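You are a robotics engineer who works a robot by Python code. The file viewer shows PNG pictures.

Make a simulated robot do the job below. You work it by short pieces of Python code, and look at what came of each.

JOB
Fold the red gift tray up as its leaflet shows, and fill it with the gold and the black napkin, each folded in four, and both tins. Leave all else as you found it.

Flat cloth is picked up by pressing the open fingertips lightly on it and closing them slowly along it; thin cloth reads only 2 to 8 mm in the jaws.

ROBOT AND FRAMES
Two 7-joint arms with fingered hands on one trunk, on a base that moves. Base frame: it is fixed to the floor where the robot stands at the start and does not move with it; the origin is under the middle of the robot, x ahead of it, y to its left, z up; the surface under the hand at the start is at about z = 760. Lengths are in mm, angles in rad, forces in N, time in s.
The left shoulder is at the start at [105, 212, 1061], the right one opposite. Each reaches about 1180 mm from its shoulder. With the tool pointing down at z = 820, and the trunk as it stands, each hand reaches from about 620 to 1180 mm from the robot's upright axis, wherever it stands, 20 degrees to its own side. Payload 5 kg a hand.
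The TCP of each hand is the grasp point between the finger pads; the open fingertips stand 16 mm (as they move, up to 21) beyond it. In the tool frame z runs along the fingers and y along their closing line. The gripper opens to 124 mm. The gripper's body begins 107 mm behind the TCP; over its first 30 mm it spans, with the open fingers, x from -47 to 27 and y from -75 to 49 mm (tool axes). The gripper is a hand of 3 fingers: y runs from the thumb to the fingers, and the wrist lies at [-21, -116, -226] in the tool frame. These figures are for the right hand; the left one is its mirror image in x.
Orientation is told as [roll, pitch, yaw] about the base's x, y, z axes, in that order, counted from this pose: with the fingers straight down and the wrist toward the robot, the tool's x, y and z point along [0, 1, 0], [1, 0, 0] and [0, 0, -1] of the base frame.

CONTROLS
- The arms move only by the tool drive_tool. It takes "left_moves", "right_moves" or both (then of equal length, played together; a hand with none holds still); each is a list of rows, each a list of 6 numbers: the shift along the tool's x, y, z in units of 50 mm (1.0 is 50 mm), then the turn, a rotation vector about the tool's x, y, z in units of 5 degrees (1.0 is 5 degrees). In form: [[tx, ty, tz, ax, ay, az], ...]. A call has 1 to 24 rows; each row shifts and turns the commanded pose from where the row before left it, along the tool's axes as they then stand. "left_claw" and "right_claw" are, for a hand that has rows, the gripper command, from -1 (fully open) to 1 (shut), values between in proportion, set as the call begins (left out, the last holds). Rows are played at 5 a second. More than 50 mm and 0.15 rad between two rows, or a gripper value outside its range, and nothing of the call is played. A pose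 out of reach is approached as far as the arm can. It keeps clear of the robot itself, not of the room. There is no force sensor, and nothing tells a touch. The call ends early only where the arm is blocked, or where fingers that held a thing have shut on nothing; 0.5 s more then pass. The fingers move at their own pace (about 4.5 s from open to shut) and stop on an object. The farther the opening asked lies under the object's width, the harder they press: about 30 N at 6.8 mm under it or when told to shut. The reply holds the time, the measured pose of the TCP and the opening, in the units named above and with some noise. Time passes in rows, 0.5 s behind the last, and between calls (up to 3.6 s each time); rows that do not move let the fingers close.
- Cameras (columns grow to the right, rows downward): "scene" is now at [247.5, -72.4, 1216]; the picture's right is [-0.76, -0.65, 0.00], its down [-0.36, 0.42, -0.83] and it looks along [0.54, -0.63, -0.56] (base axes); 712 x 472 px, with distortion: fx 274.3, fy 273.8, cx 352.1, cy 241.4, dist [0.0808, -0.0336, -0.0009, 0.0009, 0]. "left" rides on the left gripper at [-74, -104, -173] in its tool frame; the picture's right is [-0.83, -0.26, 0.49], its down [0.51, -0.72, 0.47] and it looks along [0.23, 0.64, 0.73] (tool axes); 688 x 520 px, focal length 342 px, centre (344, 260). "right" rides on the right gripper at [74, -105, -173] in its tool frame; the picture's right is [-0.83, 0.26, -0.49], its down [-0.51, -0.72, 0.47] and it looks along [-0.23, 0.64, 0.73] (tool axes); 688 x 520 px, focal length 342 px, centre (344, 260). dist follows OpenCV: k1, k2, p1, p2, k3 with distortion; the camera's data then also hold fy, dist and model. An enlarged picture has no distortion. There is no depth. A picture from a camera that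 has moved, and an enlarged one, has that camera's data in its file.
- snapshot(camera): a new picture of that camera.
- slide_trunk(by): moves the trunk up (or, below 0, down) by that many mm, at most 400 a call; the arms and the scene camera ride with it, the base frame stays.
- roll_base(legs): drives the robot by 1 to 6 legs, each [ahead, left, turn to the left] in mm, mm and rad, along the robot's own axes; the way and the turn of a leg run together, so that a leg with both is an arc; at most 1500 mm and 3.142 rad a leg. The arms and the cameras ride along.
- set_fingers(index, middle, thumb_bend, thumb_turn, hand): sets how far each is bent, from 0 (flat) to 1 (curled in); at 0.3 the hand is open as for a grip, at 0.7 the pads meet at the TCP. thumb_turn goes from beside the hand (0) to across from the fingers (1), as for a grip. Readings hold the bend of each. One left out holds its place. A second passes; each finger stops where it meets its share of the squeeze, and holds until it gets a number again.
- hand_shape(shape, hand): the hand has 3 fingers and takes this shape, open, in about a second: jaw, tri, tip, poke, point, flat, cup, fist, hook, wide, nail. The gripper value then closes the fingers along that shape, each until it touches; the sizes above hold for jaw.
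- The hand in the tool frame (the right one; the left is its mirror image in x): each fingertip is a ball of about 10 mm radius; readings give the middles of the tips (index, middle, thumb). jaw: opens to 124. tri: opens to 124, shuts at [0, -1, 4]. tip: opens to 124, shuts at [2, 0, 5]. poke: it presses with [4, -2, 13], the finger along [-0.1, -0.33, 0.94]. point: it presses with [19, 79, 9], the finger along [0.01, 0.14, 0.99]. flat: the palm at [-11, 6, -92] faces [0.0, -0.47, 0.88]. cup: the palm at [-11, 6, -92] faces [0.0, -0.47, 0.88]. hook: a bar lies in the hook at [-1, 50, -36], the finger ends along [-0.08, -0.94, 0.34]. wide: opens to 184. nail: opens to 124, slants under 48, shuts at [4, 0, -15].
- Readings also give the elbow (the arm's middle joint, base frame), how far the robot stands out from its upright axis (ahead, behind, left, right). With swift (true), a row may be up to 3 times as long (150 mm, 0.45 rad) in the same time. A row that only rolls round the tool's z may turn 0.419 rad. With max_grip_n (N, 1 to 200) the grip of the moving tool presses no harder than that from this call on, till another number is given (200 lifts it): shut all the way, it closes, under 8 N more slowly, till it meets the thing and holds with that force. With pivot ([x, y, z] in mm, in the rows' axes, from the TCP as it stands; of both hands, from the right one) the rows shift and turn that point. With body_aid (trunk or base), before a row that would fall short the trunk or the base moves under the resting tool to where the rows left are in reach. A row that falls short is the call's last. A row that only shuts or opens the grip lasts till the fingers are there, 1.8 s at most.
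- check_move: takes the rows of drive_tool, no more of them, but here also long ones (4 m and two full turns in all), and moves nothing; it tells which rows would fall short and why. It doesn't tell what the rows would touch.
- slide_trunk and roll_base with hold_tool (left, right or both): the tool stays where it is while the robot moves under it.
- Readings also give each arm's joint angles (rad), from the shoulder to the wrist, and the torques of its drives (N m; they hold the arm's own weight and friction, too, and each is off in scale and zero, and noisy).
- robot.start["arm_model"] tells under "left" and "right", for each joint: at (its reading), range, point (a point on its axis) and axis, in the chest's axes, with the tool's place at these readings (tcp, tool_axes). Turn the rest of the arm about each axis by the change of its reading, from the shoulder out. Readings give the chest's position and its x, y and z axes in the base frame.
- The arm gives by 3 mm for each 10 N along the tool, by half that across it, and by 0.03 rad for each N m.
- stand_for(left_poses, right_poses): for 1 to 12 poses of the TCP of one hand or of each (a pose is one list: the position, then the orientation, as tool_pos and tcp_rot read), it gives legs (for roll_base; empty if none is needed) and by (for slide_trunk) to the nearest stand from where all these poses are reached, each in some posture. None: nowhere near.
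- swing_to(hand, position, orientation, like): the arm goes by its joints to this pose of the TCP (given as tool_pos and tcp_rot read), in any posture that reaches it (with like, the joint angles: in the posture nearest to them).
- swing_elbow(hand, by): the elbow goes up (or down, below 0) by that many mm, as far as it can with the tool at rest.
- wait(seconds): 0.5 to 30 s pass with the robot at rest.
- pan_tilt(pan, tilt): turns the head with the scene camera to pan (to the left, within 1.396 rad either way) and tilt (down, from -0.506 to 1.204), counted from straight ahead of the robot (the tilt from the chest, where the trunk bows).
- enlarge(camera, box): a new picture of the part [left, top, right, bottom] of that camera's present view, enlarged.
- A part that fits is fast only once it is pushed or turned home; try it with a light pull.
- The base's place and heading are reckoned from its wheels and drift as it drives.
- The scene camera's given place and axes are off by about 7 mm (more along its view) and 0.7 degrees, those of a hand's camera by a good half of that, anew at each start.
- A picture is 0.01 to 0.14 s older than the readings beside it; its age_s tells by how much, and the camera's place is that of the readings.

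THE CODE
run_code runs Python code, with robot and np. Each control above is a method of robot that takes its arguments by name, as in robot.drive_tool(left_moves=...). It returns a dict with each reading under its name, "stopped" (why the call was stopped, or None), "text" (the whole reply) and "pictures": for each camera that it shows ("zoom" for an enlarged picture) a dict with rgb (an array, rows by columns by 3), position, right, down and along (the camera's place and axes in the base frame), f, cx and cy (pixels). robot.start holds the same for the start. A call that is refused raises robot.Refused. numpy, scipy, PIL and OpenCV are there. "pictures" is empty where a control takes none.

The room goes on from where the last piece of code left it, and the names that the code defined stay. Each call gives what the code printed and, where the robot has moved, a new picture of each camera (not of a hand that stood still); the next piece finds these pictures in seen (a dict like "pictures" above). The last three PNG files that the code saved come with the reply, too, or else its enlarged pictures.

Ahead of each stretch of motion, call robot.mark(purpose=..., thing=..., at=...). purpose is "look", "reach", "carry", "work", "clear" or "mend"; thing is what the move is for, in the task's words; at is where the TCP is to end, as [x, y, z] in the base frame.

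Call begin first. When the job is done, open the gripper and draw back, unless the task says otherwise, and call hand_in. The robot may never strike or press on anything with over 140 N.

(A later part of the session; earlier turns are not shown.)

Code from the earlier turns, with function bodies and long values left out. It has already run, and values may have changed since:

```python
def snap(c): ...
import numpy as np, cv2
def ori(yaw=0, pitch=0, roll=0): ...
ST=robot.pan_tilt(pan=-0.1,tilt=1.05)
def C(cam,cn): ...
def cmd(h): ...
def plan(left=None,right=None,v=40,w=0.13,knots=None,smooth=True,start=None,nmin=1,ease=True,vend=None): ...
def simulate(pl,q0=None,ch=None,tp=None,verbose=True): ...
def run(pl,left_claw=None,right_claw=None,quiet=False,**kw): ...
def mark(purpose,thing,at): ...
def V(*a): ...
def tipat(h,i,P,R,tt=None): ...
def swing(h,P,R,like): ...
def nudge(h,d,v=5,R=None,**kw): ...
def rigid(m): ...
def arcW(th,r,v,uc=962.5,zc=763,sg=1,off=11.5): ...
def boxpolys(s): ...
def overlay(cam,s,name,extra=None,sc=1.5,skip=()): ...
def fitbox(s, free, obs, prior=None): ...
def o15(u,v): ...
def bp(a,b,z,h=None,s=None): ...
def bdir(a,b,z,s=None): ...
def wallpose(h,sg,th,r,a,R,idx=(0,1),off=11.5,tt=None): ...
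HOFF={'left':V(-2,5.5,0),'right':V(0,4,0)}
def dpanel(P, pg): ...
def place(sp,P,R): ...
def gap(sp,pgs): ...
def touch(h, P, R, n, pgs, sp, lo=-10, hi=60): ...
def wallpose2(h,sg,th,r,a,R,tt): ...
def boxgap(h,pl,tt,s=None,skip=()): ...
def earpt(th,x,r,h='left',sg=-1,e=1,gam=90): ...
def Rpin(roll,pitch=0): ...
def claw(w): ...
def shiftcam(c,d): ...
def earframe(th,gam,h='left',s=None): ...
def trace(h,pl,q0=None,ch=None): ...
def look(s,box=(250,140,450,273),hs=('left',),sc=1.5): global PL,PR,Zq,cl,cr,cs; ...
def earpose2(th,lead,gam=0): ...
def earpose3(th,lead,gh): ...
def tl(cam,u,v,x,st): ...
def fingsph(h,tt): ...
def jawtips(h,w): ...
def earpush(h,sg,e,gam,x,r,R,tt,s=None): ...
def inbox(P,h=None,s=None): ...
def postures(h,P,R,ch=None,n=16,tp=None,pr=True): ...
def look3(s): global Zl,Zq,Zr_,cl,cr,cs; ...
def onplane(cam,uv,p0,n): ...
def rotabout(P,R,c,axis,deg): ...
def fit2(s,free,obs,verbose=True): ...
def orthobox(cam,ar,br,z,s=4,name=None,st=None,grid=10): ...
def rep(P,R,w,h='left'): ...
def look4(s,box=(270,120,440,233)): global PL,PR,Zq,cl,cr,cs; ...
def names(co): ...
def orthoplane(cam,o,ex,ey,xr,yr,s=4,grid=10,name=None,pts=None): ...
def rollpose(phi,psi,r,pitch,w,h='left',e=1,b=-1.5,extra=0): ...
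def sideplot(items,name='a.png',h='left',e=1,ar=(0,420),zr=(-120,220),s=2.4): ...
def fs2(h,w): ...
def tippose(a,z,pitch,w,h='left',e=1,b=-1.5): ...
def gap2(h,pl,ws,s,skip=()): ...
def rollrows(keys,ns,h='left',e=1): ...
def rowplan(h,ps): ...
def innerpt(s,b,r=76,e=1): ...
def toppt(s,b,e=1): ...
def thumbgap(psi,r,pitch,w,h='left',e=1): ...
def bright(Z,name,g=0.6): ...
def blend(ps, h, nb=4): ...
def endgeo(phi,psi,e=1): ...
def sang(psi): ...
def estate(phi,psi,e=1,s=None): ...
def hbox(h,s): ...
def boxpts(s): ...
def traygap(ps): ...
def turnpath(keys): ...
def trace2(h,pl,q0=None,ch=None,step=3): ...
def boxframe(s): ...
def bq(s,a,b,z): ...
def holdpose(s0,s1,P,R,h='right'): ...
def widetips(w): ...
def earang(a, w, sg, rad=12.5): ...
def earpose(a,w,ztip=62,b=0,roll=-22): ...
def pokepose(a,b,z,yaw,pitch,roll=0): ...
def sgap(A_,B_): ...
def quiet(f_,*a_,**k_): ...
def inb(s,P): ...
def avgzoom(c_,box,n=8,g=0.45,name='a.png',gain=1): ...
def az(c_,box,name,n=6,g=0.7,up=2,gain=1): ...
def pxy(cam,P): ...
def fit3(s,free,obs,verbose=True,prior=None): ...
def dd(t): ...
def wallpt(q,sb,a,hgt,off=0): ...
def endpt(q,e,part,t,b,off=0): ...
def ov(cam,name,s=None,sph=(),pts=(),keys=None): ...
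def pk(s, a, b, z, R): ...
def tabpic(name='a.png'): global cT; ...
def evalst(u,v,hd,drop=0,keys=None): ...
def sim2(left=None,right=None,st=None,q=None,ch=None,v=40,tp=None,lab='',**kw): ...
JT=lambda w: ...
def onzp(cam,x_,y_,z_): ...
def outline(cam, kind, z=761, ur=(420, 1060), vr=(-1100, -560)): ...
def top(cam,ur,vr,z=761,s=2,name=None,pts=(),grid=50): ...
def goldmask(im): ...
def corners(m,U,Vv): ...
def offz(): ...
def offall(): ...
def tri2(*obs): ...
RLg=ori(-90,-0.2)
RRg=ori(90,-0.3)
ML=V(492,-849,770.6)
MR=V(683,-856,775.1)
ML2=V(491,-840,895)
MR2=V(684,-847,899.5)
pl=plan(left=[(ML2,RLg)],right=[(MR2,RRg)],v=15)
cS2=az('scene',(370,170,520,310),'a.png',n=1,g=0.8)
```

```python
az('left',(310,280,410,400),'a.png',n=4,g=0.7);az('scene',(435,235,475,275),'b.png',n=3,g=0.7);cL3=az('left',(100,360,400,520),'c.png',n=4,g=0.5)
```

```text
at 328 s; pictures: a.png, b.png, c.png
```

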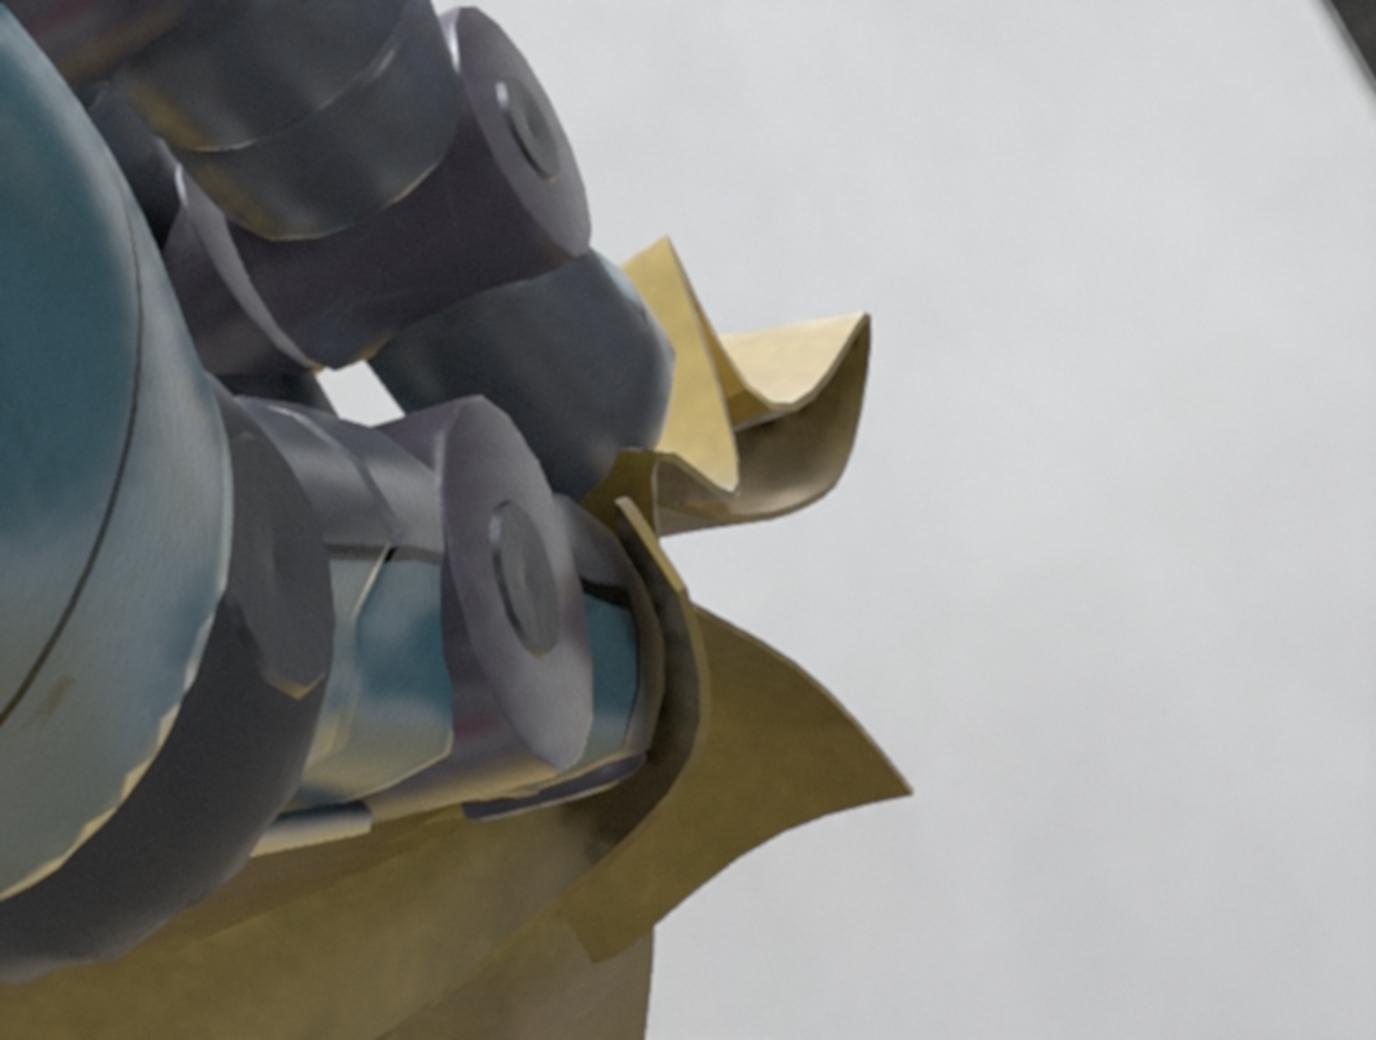

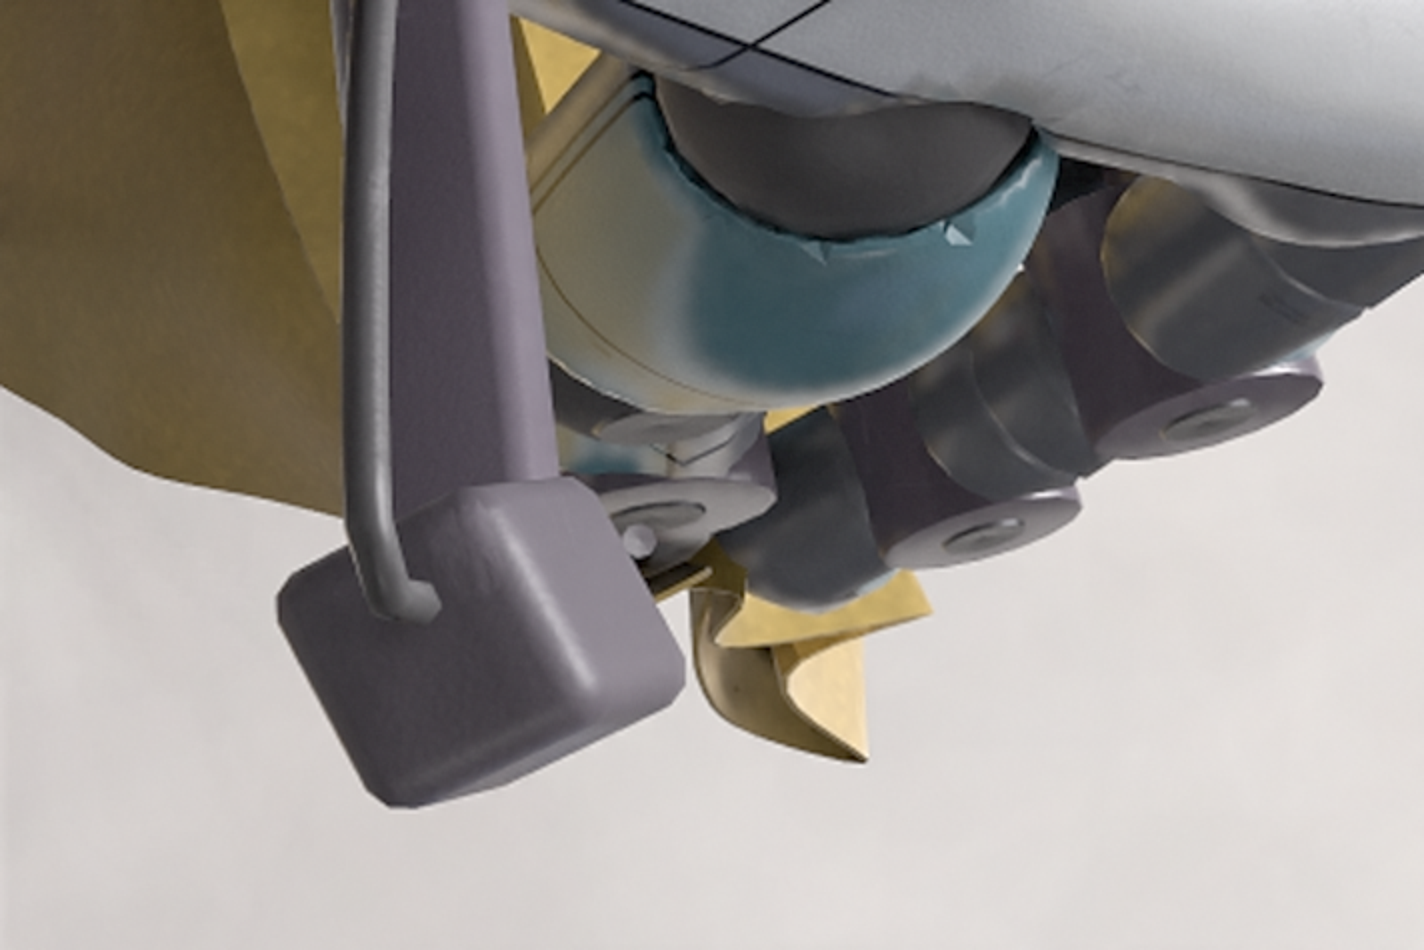

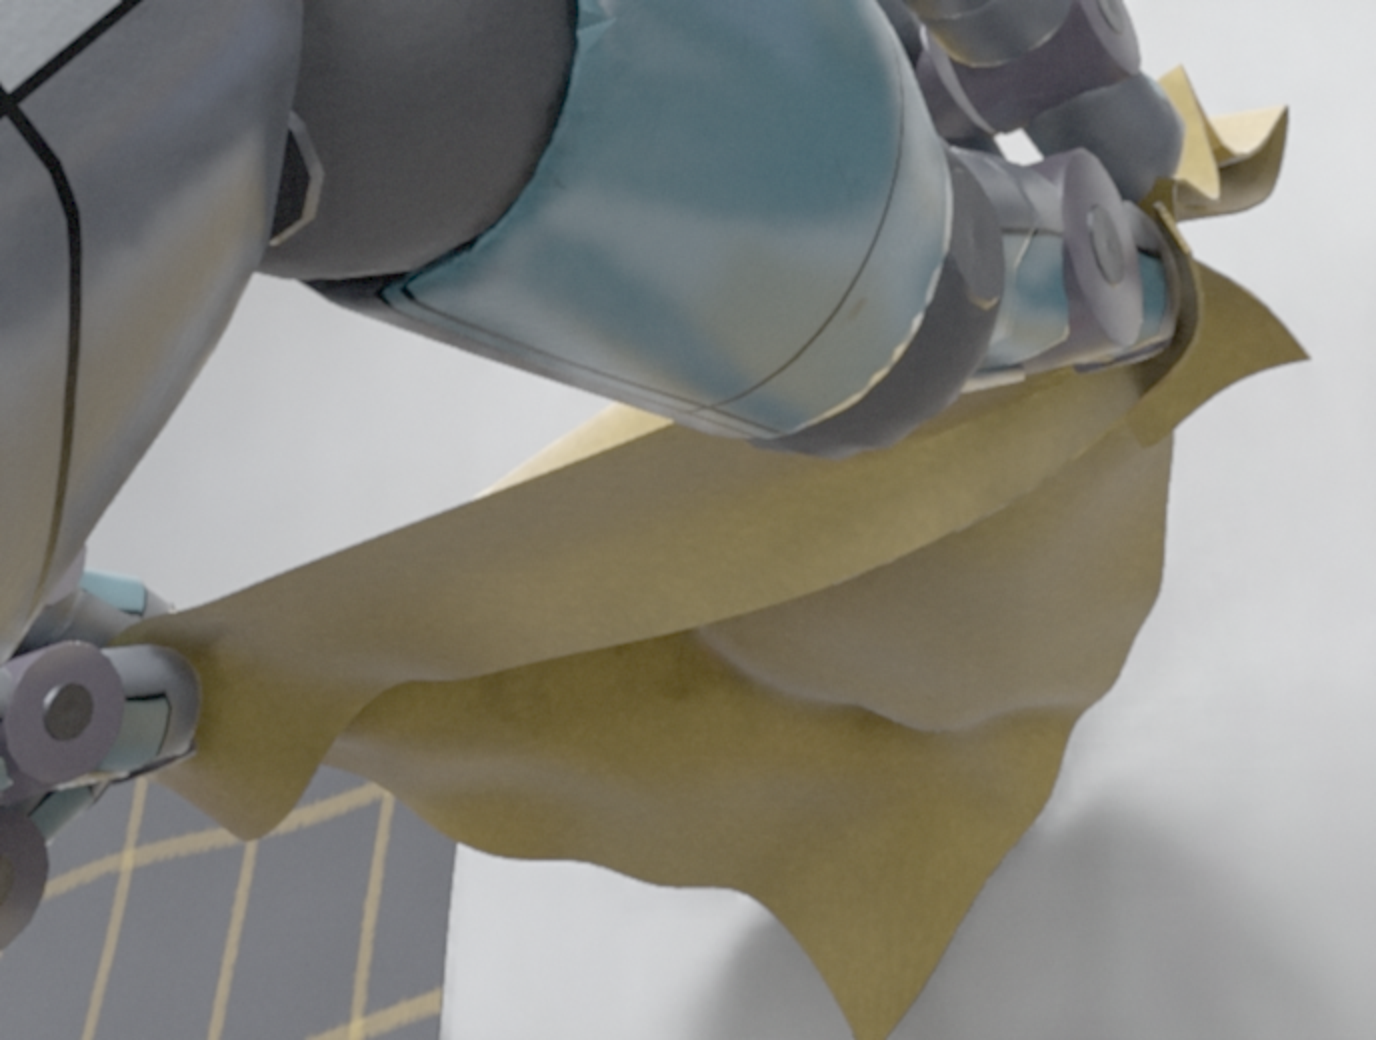

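```python
dLR=MR2-ML2
def both(ps,pitch=None):
    pitch=pitch or [0]*len(ps)
    return dict(left=[(p,ori(-90,-0.2+t)) for p,t in zip(ps,pitch)],right=[(p+dLR,ori(90,-0.3-t)) for p,t in zip(ps,pitch)])
st0={h:cmd(h) for h in ('left','right')};q0_={h:np.array(ST[h+'_joint angles'],float) for h in ('left','right')}
s1,q1=sim2(**both([V(510,-800,935),V(535,-750,935)]),st=st0,q=q0_,tp=JT(2),lab='a',v=20)
s2_,q2=sim2(**both([V(535,-820,895),V(535,-900,868)]),st=s1,q=q1,tp=JT(2),lab='b',v=20)
s3,q3=sim2(**both([V(510,-860,830),V(485,-800,775)]),st=s2_,q=q2,tp=JT(2),lab='c',v=20)
PL=snap('left');cl_=shiftcam(C(PL,'left'),HOFF['left']);cl_=dict(cl_,up=1)
print(tri2((cS2,(436,428)),(cl_,(291,521))))
```

```text
-- a
sim left 8 rows {'leaf': 44, 'table': 119, 'wall': 468, 'err': 0, 'dq': 0} q [ 1.09  0.34 -1.42  2.08  0.94 -1.14  0.07] elbow [ 555. -198. 1088.]
sim right 8 rows {'leaf': 208, 'table': 125, 'wall': 289, 'err': 0, 'dq': 0} q [ 1.45  1.06 -1.61  1.83  1.91 -0.91 -1.05] elbow [  424. -1147.  1286.]
between arms 109
-- b
sim left 10 rows {'leaf': 44, 'table': 92, 'wall': 468, 'err': 0, 'dq': 0} q [ 1.04  0.04 -1.49  1.72  0.84 -1.07  0.05] elbow [ 549. -344. 1057.]
sim right 10 rows {'leaf': 208, 'table': 96, 'wall': 289, 'err': 0, 'dq': 0} q [ 1.33  1.17 -1.59  1.61  2.08 -0.98 -1.45] elbow [  372. -1172.  1275.]
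between arms 110
-- c
sim left 9 rows {'leaf': 45, 'table': -1, 'wall': 471, 'err': 0, 'dq': 0} q [ 0.91  0.25 -1.57  1.86  0.7  -0.96  0.05] elbow [ 501. -242. 1015.]
sim right 9 rows {'leaf': 253, 'table': 3, 'wall': 289, 'err': 0, 'dq': 0} q [ 1.23  1.07 -1.67  1.71  1.93 -0.74 -1.31] elbow [  395. -1150.  1233.]
between arms 110
(array([ 629.1, -775.2,  780.5]), [2.3, 2.3])
at 328 s; pictures: none, as the robot has not moved
```

```python
pl=plan(**both([V(512,-825,922),V(535,-822,918),V(537,-865,890),V(535,-905,864)]),v=16);simulate(pl,tp=JT(2))
mark('mend','gold napkin',pl['left'][-1][0])
run(pl,quiet=True);offall();print(ST['clock'])
cS2=az('scene',(370,170,520,310),'a.png',n=1,g=0.8);cL2=az('left',(0,180,560,520),'b.png',n=2,g=0.7);cR2=az('right',(0,40,560,520),'c.png',n=1,g=0.8)
```

```text
sim left 12 rows {'leaf': 42, 'table': 88, 'wall': 465, 'err': 0, 'dq': 0} q [ 1.04  0.03 -1.49  1.7   0.84 -1.06  0.05] elbow [ 548. -348. 1056.]
sim right 12 rows {'leaf': 278, 'table': 92, 'wall': 287, 'err': 0, 'dq': 0} q [ 1.33  1.17 -1.59  1.6   2.09 -0.98 -1.46] elbow [  372. -1172.  1275.]
between arms 109
left dz -0.1 z 863.9 rot(tool) [ 0.09  0.17 -0.22] w 0.0 tips [[-8.0, 8.7, 6.1], [15.6, 4.6, 4.9], [-0.6, -8.5, 5.2]]
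right dz 0.6 z 869.1 rot(tool) [-0.19  0.29  0.21] w 0.0 tips [[5.1, 4.7, 4.6], [-17.0, 6.3, 3.8], [-5.6, -7.3, 4.0]]
331.1
at 331 s; pictures: scene, right, left, a.png, b.png, c.png
```

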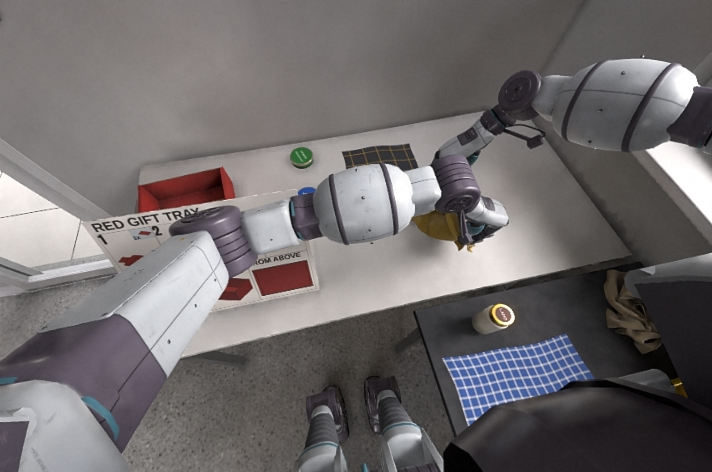

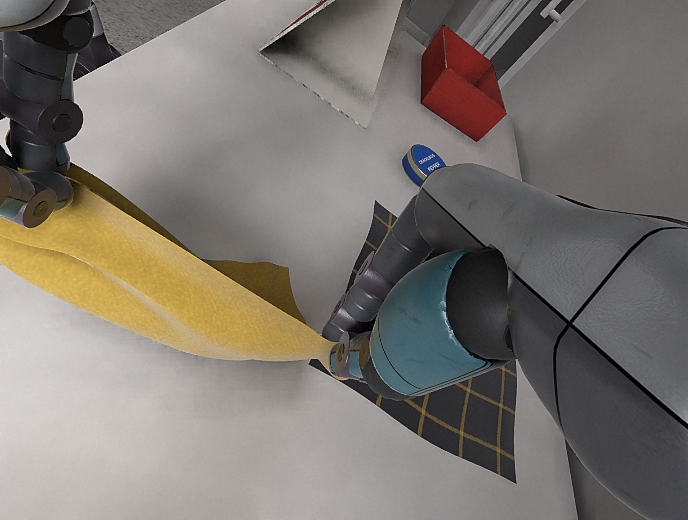

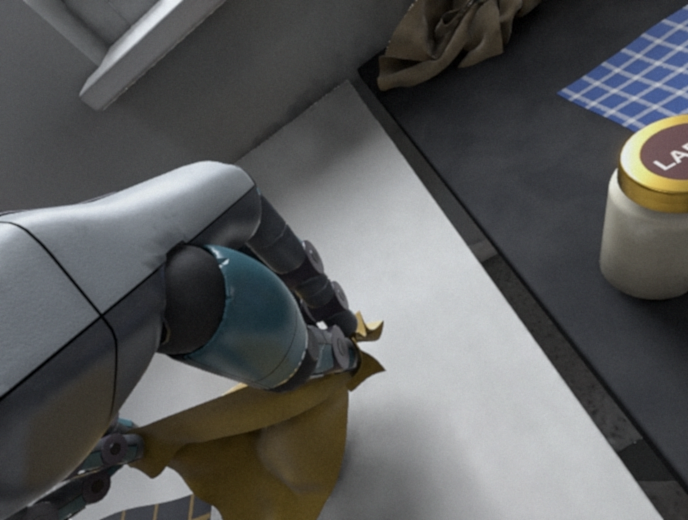

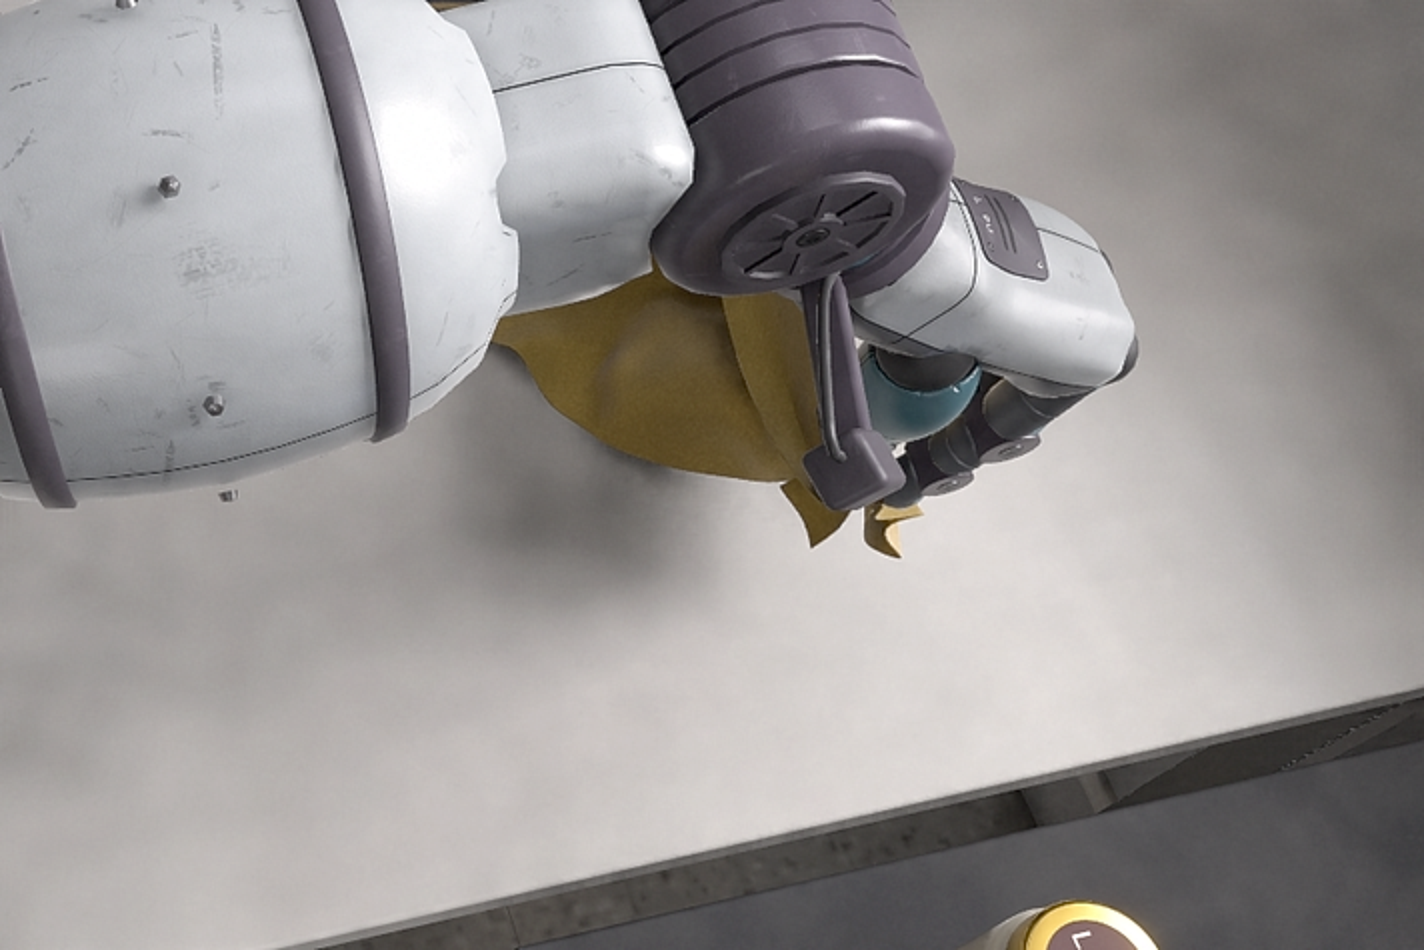

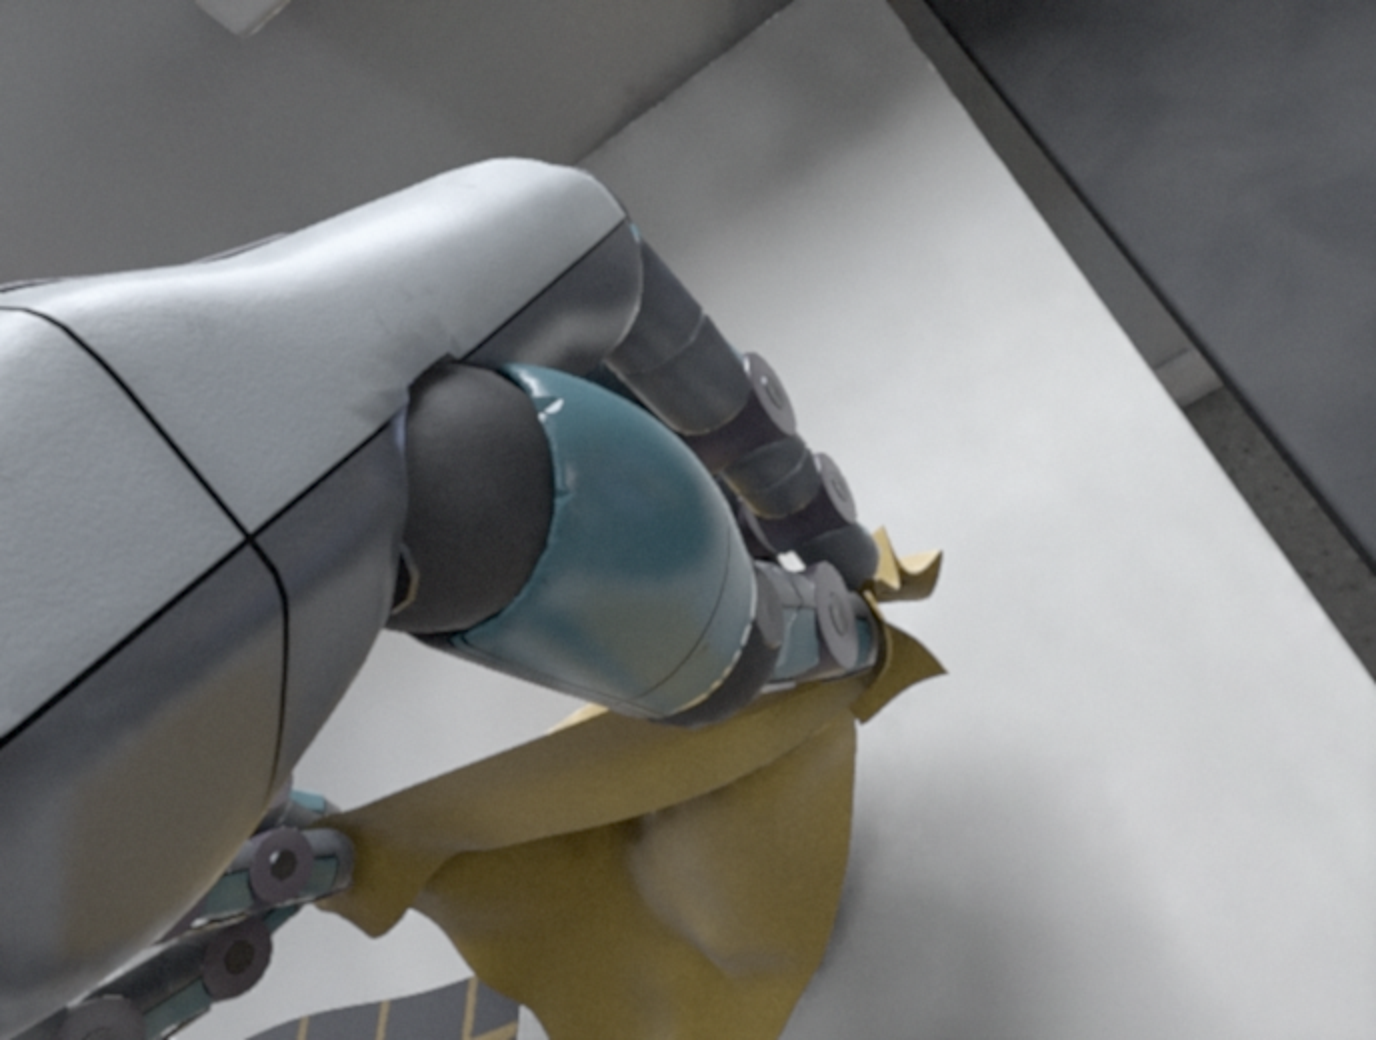

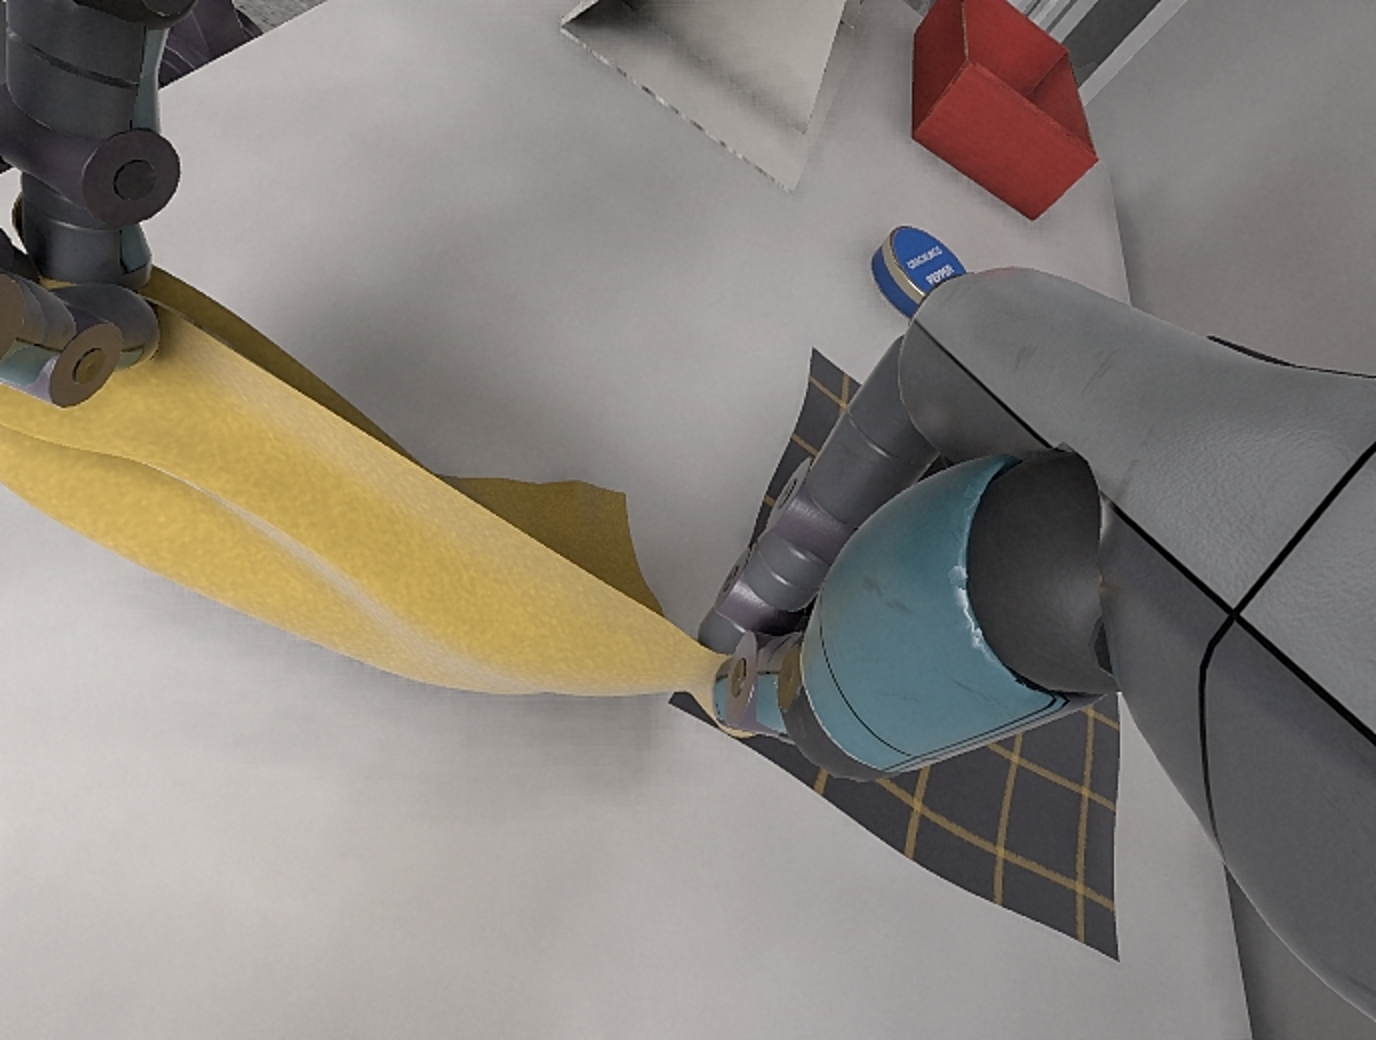

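```python
for p_ in ((626,494),(580,482),(440,476),(660,610)): print((onzp(cR2,*p_,762)+HOFF['right']).round(1))
print([onzp(cS2,*p_,762).round() for p_ in ((497,345),(525,360),(560,410))])
im,U,Vv=top(cR2,(480,800),(-1000,-720),name='a.png',s=3,z=762)
```

```text
[ 690.7 -813.4  765. ]
[ 669.8 -820.1  765. ]
[ 619.6 -851.   765. ]
[ 725.7 -857.7  765. ]
[array([ 672., -820.,  762.]), array([ 661., -830.,  762.]), array([ 632., -838.,  762.])]
at 331 s; pictures: a.png
```

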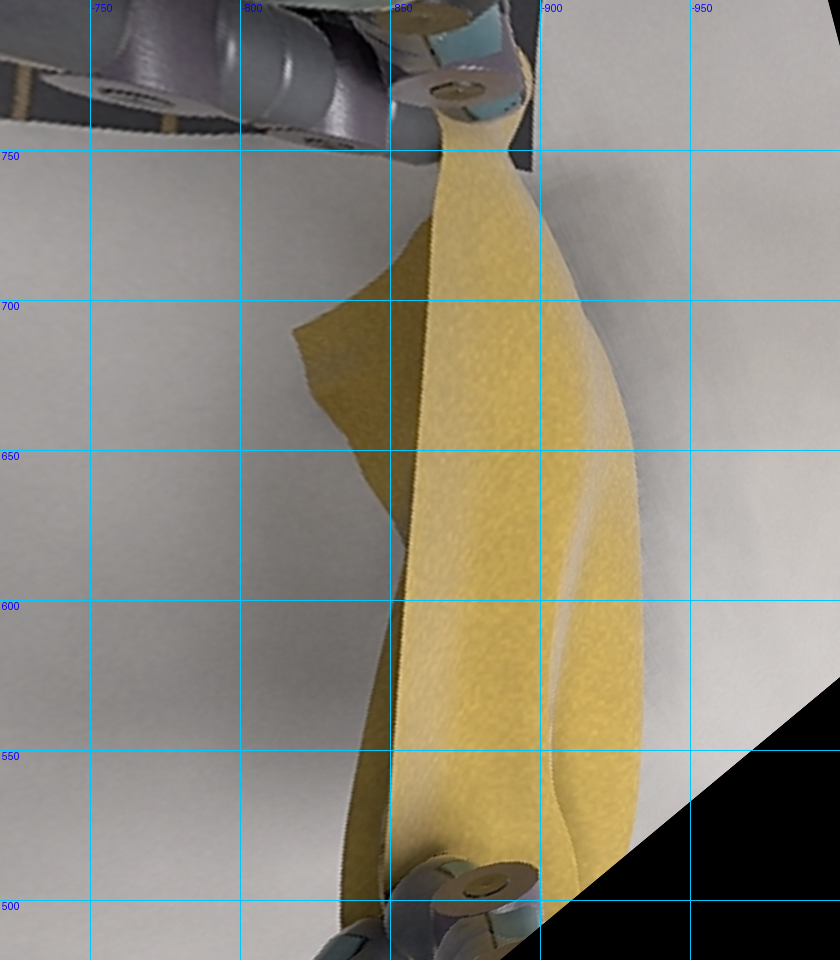

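```python
pl=plan(**both([V(505,-885,835),V(478,-862,795),V(471,-852,777)]),v=13);simulate(pl,tp=JT(2))
mark('mend','gold napkin',pl['left'][-1][0])
run(pl,quiet=True);offall();print(ST['clock'])
cS2=az('scene',(370,190,500,310),'a.png',n=1,g=0.8);cL2=az('left',(0,180,560,520),'b.png',n=2,g=0.7);cR2=az('right',(0,40,560,520),'c.png',n=1,g=0.8)
```

```text
sim left 11 rows {'leaf': 46, 'table': 1, 'wall': 471, 'err': 0, 'dq': 0} q [ 0.91  0.14 -1.59  1.79  0.67 -0.98  0.09] elbow [ 503. -294. 1010.]
sim right 11 rows {'leaf': 305, 'table': 5, 'wall': 289, 'err': 0, 'dq': 0} q [ 1.19  1.15 -1.64  1.69  1.99 -0.78 -1.42] elbow [  364. -1168.  1243.]
between arms 109
left dz 0.3 z 777.3 rot(tool) [-0.03  0.17 -0.11] w 0.0 tips [[-8.0, 8.7, 6.1], [15.6, 4.6, 4.9], [-0.6, -8.5, 5.2]]
right dz 3.6 z 785.1 rot(tool) [-0.19  0.    0.21] w 0.0 tips [[5.1, 4.7, 4.6], [-17.0, 6.3, 3.8], [-5.6, -7.3, 4.0]]
333.7
at 334 s; pictures: scene, right, left, a.png, b.png, c.png
```

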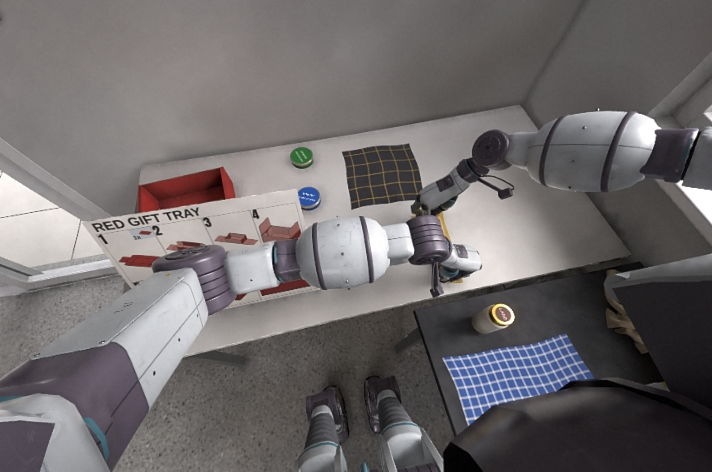

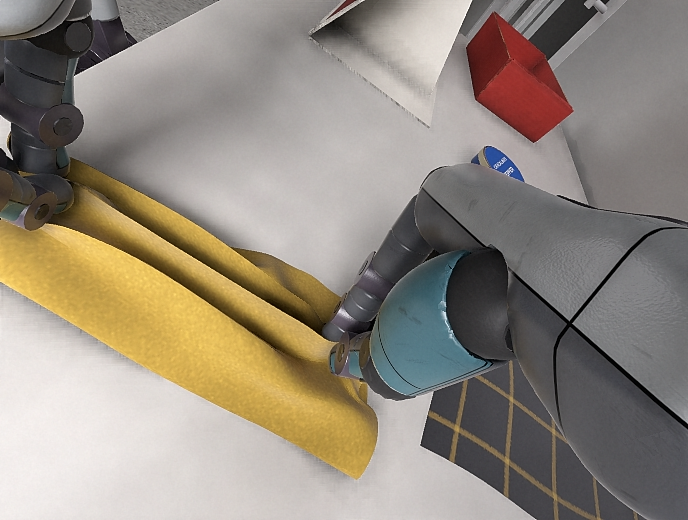

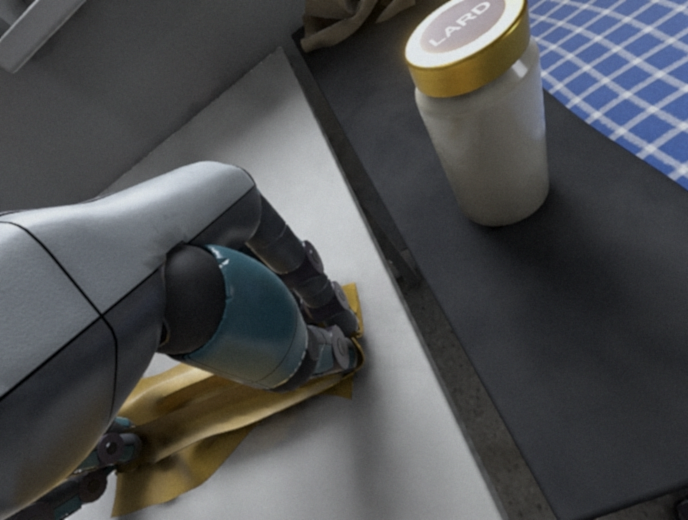

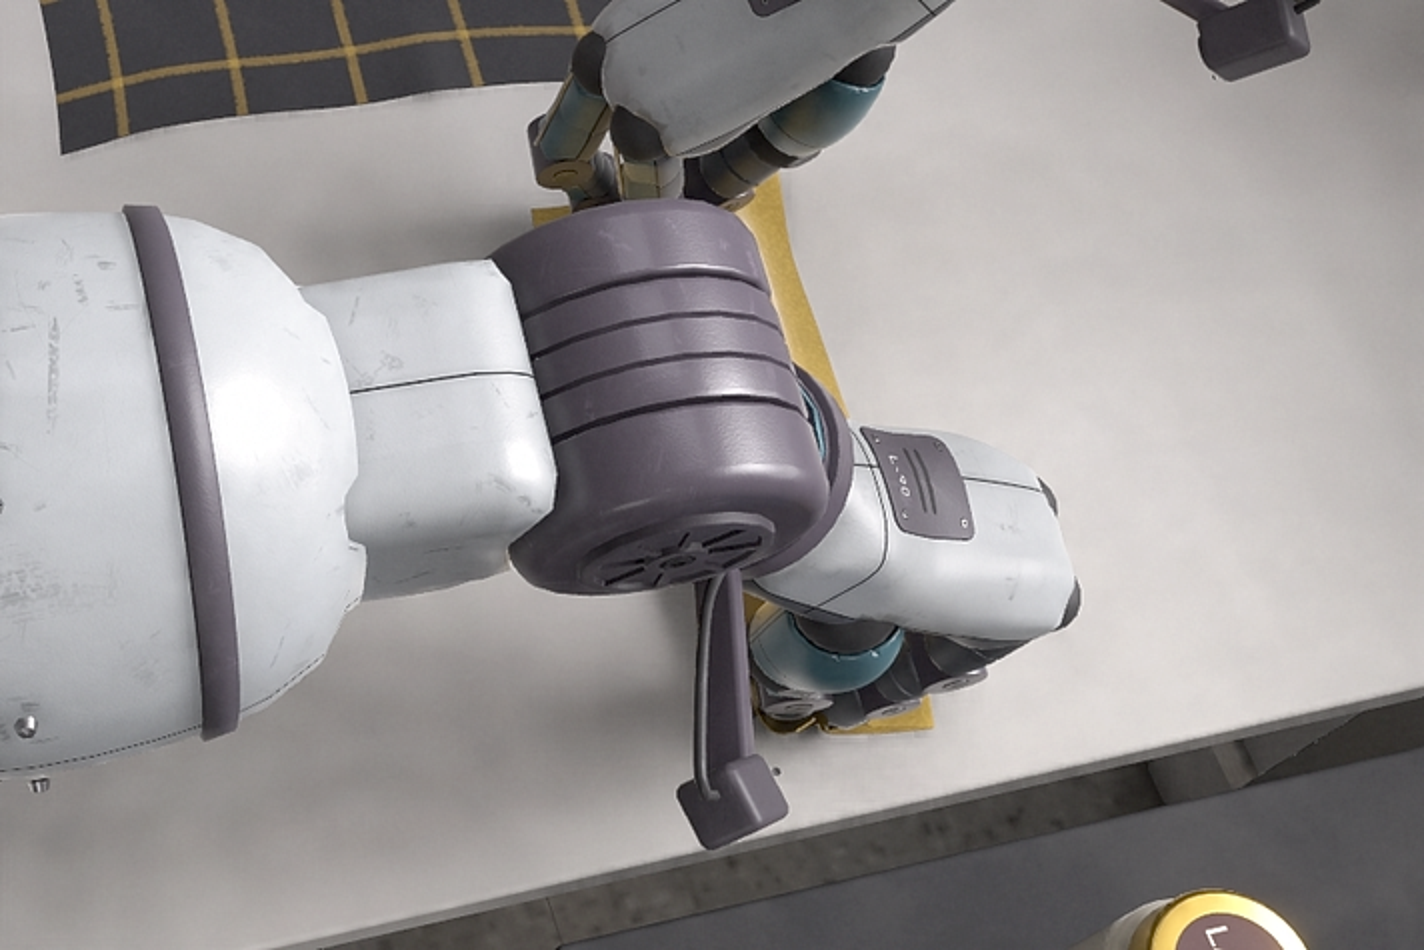

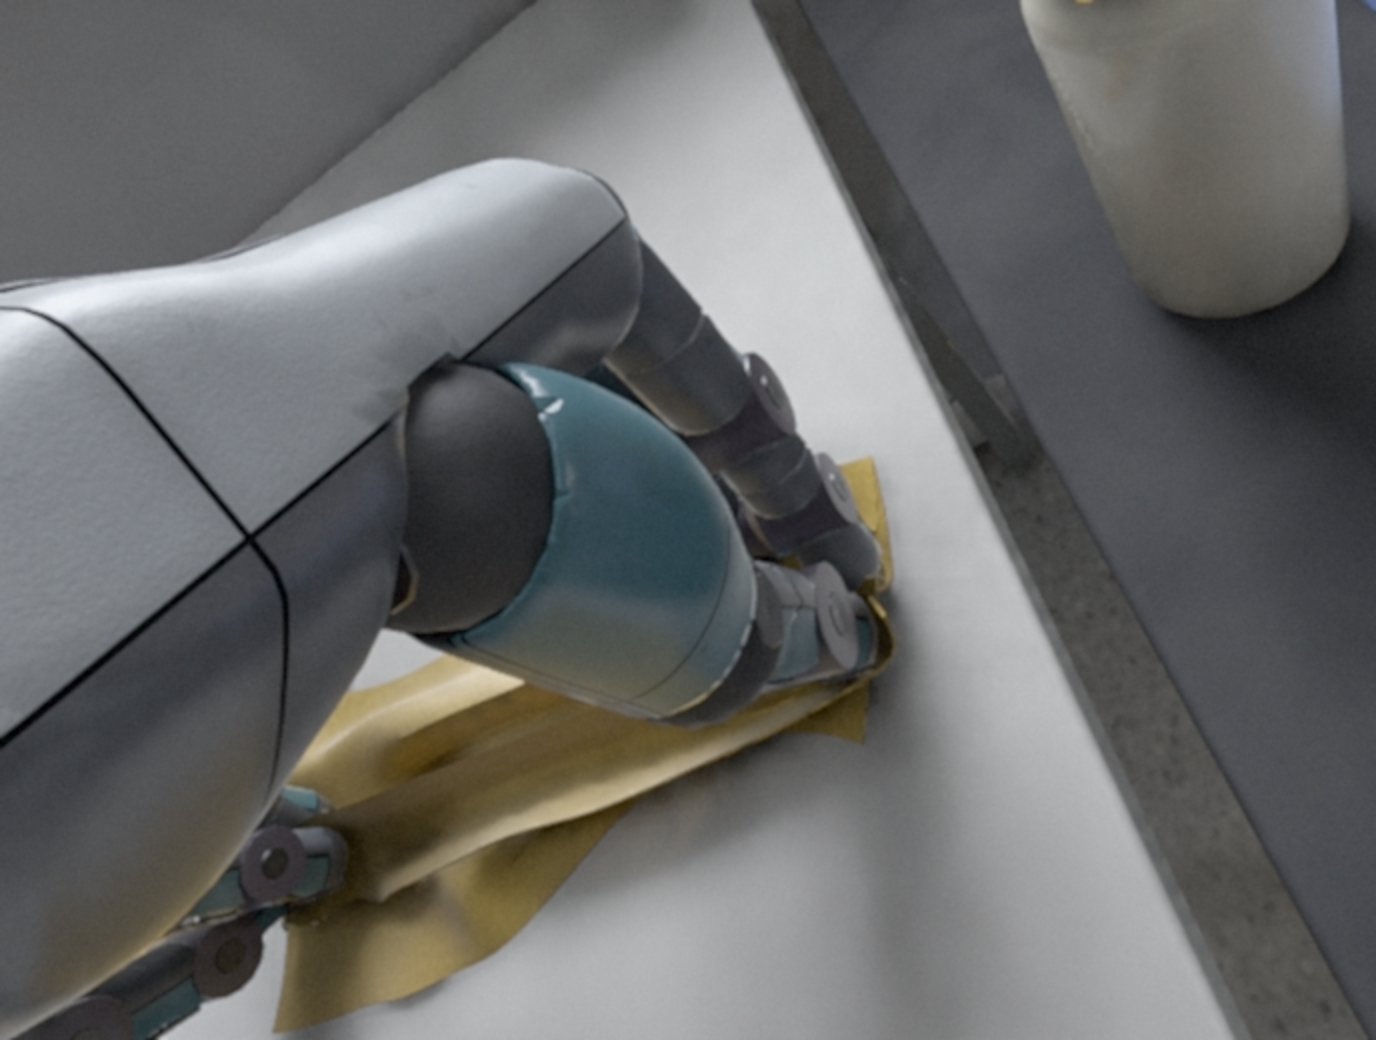

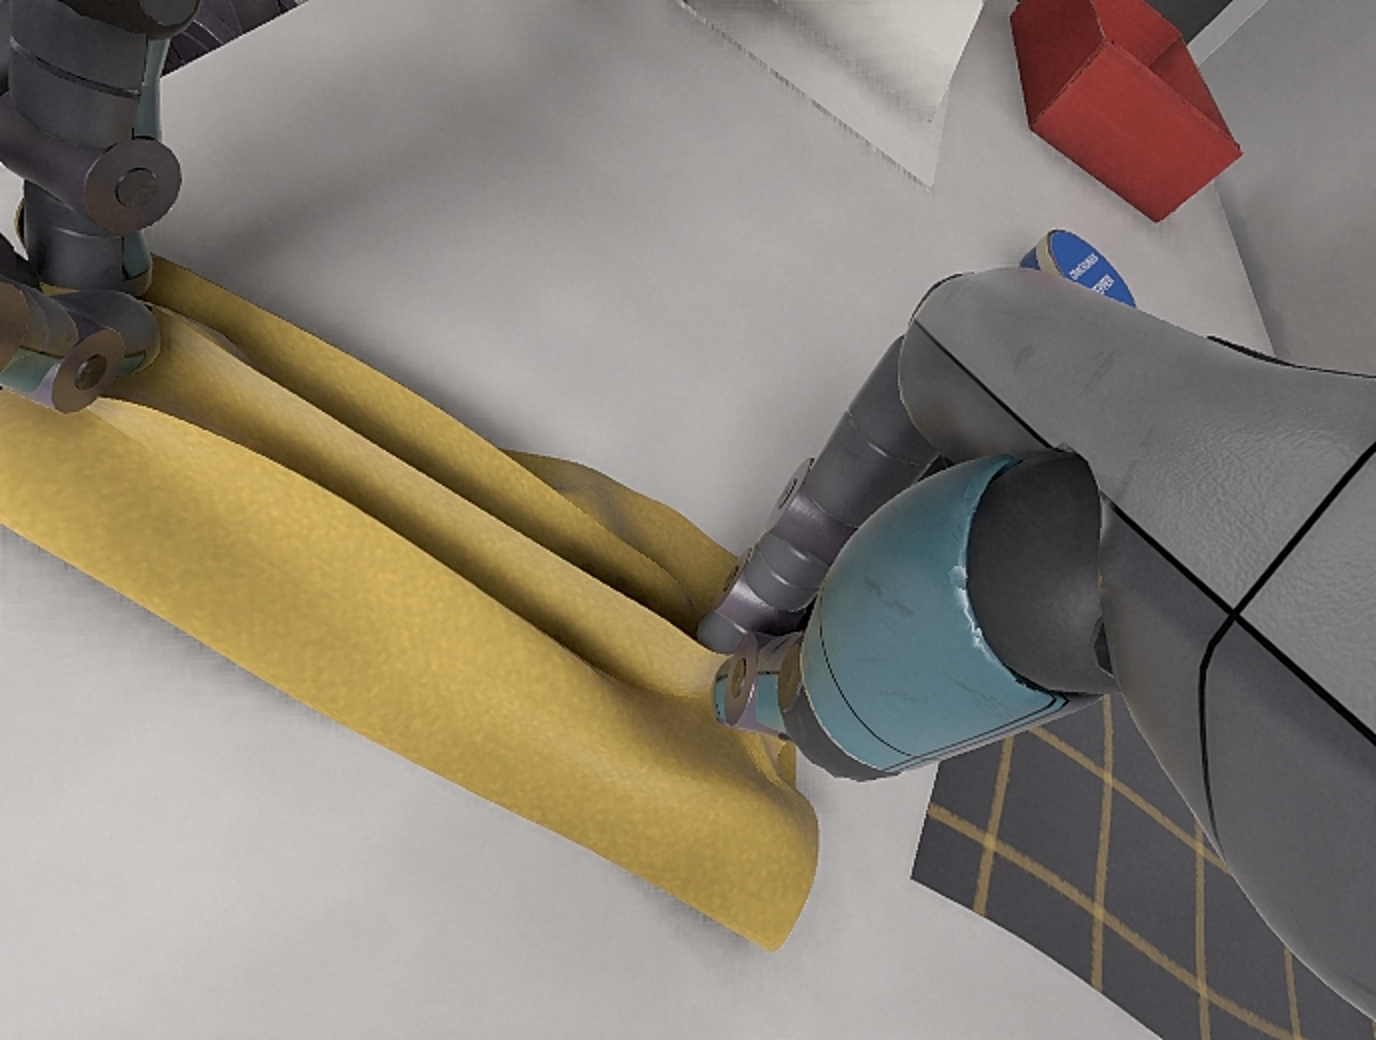

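```python
print('B_far',onzp(cS2,532,208,762).round(),(onzp(cL2,275,1031,762)).round())
pL,pR=cmd('left')[0],cmd('right')[0]
run({'left':[cmd('left'),(V(pL[0],pL[1],773),RLg)],'right':[cmd('right'),(V(pR[0],pR[1],780.5),RRg)]},quiet=True);offall()
L_=[];R_=[]
for t in np.arange(1,9)/8:
    L_.append((V(pL[0],pL[1]+21*t,773-1.0*t),RLg));R_.append((V(pR[0],pR[1]+21*t,780.5-3.5*t),RRg))
mark('mend','gold napkin',L_[-1][0])
run({'left':[cmd('left')]+L_,'right':[cmd('right')]+R_},left_claw=claw(40),right_claw=claw(40),quiet=True);offall();print(ST['clock'])
cS2=az('scene',(370,190,500,310),'a.png',n=1,g=0.8);cL2=az('left',(0,180,560,520),'b.png',n=2,g=0.7);cR2=az('right',(0,40,560,520),'c.png',n=1,g=0.8)
```

```text
B_far [ 688. -824.  762.] [ 699. -824.  762.]
left dz 2.1 z 775.1 rot(tool) [-0.03  0.17 -0.11] w 0.0 tips [[-8.0, 8.7, 6.1], [15.6, 4.6, 4.9], [-0.6, -8.5, 5.2]]
right dz 1.4 z 781.9 rot(tool) [-0.19  0.12  0.21] w 0.0 tips [[5.1, 4.7, 4.6], [-17.0, 6.3, 3.8], [-5.6, -7.3, 4.0]]
left dz 1.1 z 773.1 rot(tool) [-0.03 -0.   -0.11] w 38.4 tips [[-8.6, 29.8, 5.0], [15.7, 29.7, 4.8], [0.0, -30.8, 4.0]]
right dz 0.8 z 777.8 rot(tool) [-0.13  0.    0.1 ] w 41.0 tips [[8.8, 31.0, 4.9], [-16.1, 28.8, 5.5], [0.3, -30.8, 2.6]]
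336.5
at 337 s; pictures: scene, right, left, a.png, b.png, c.png
```

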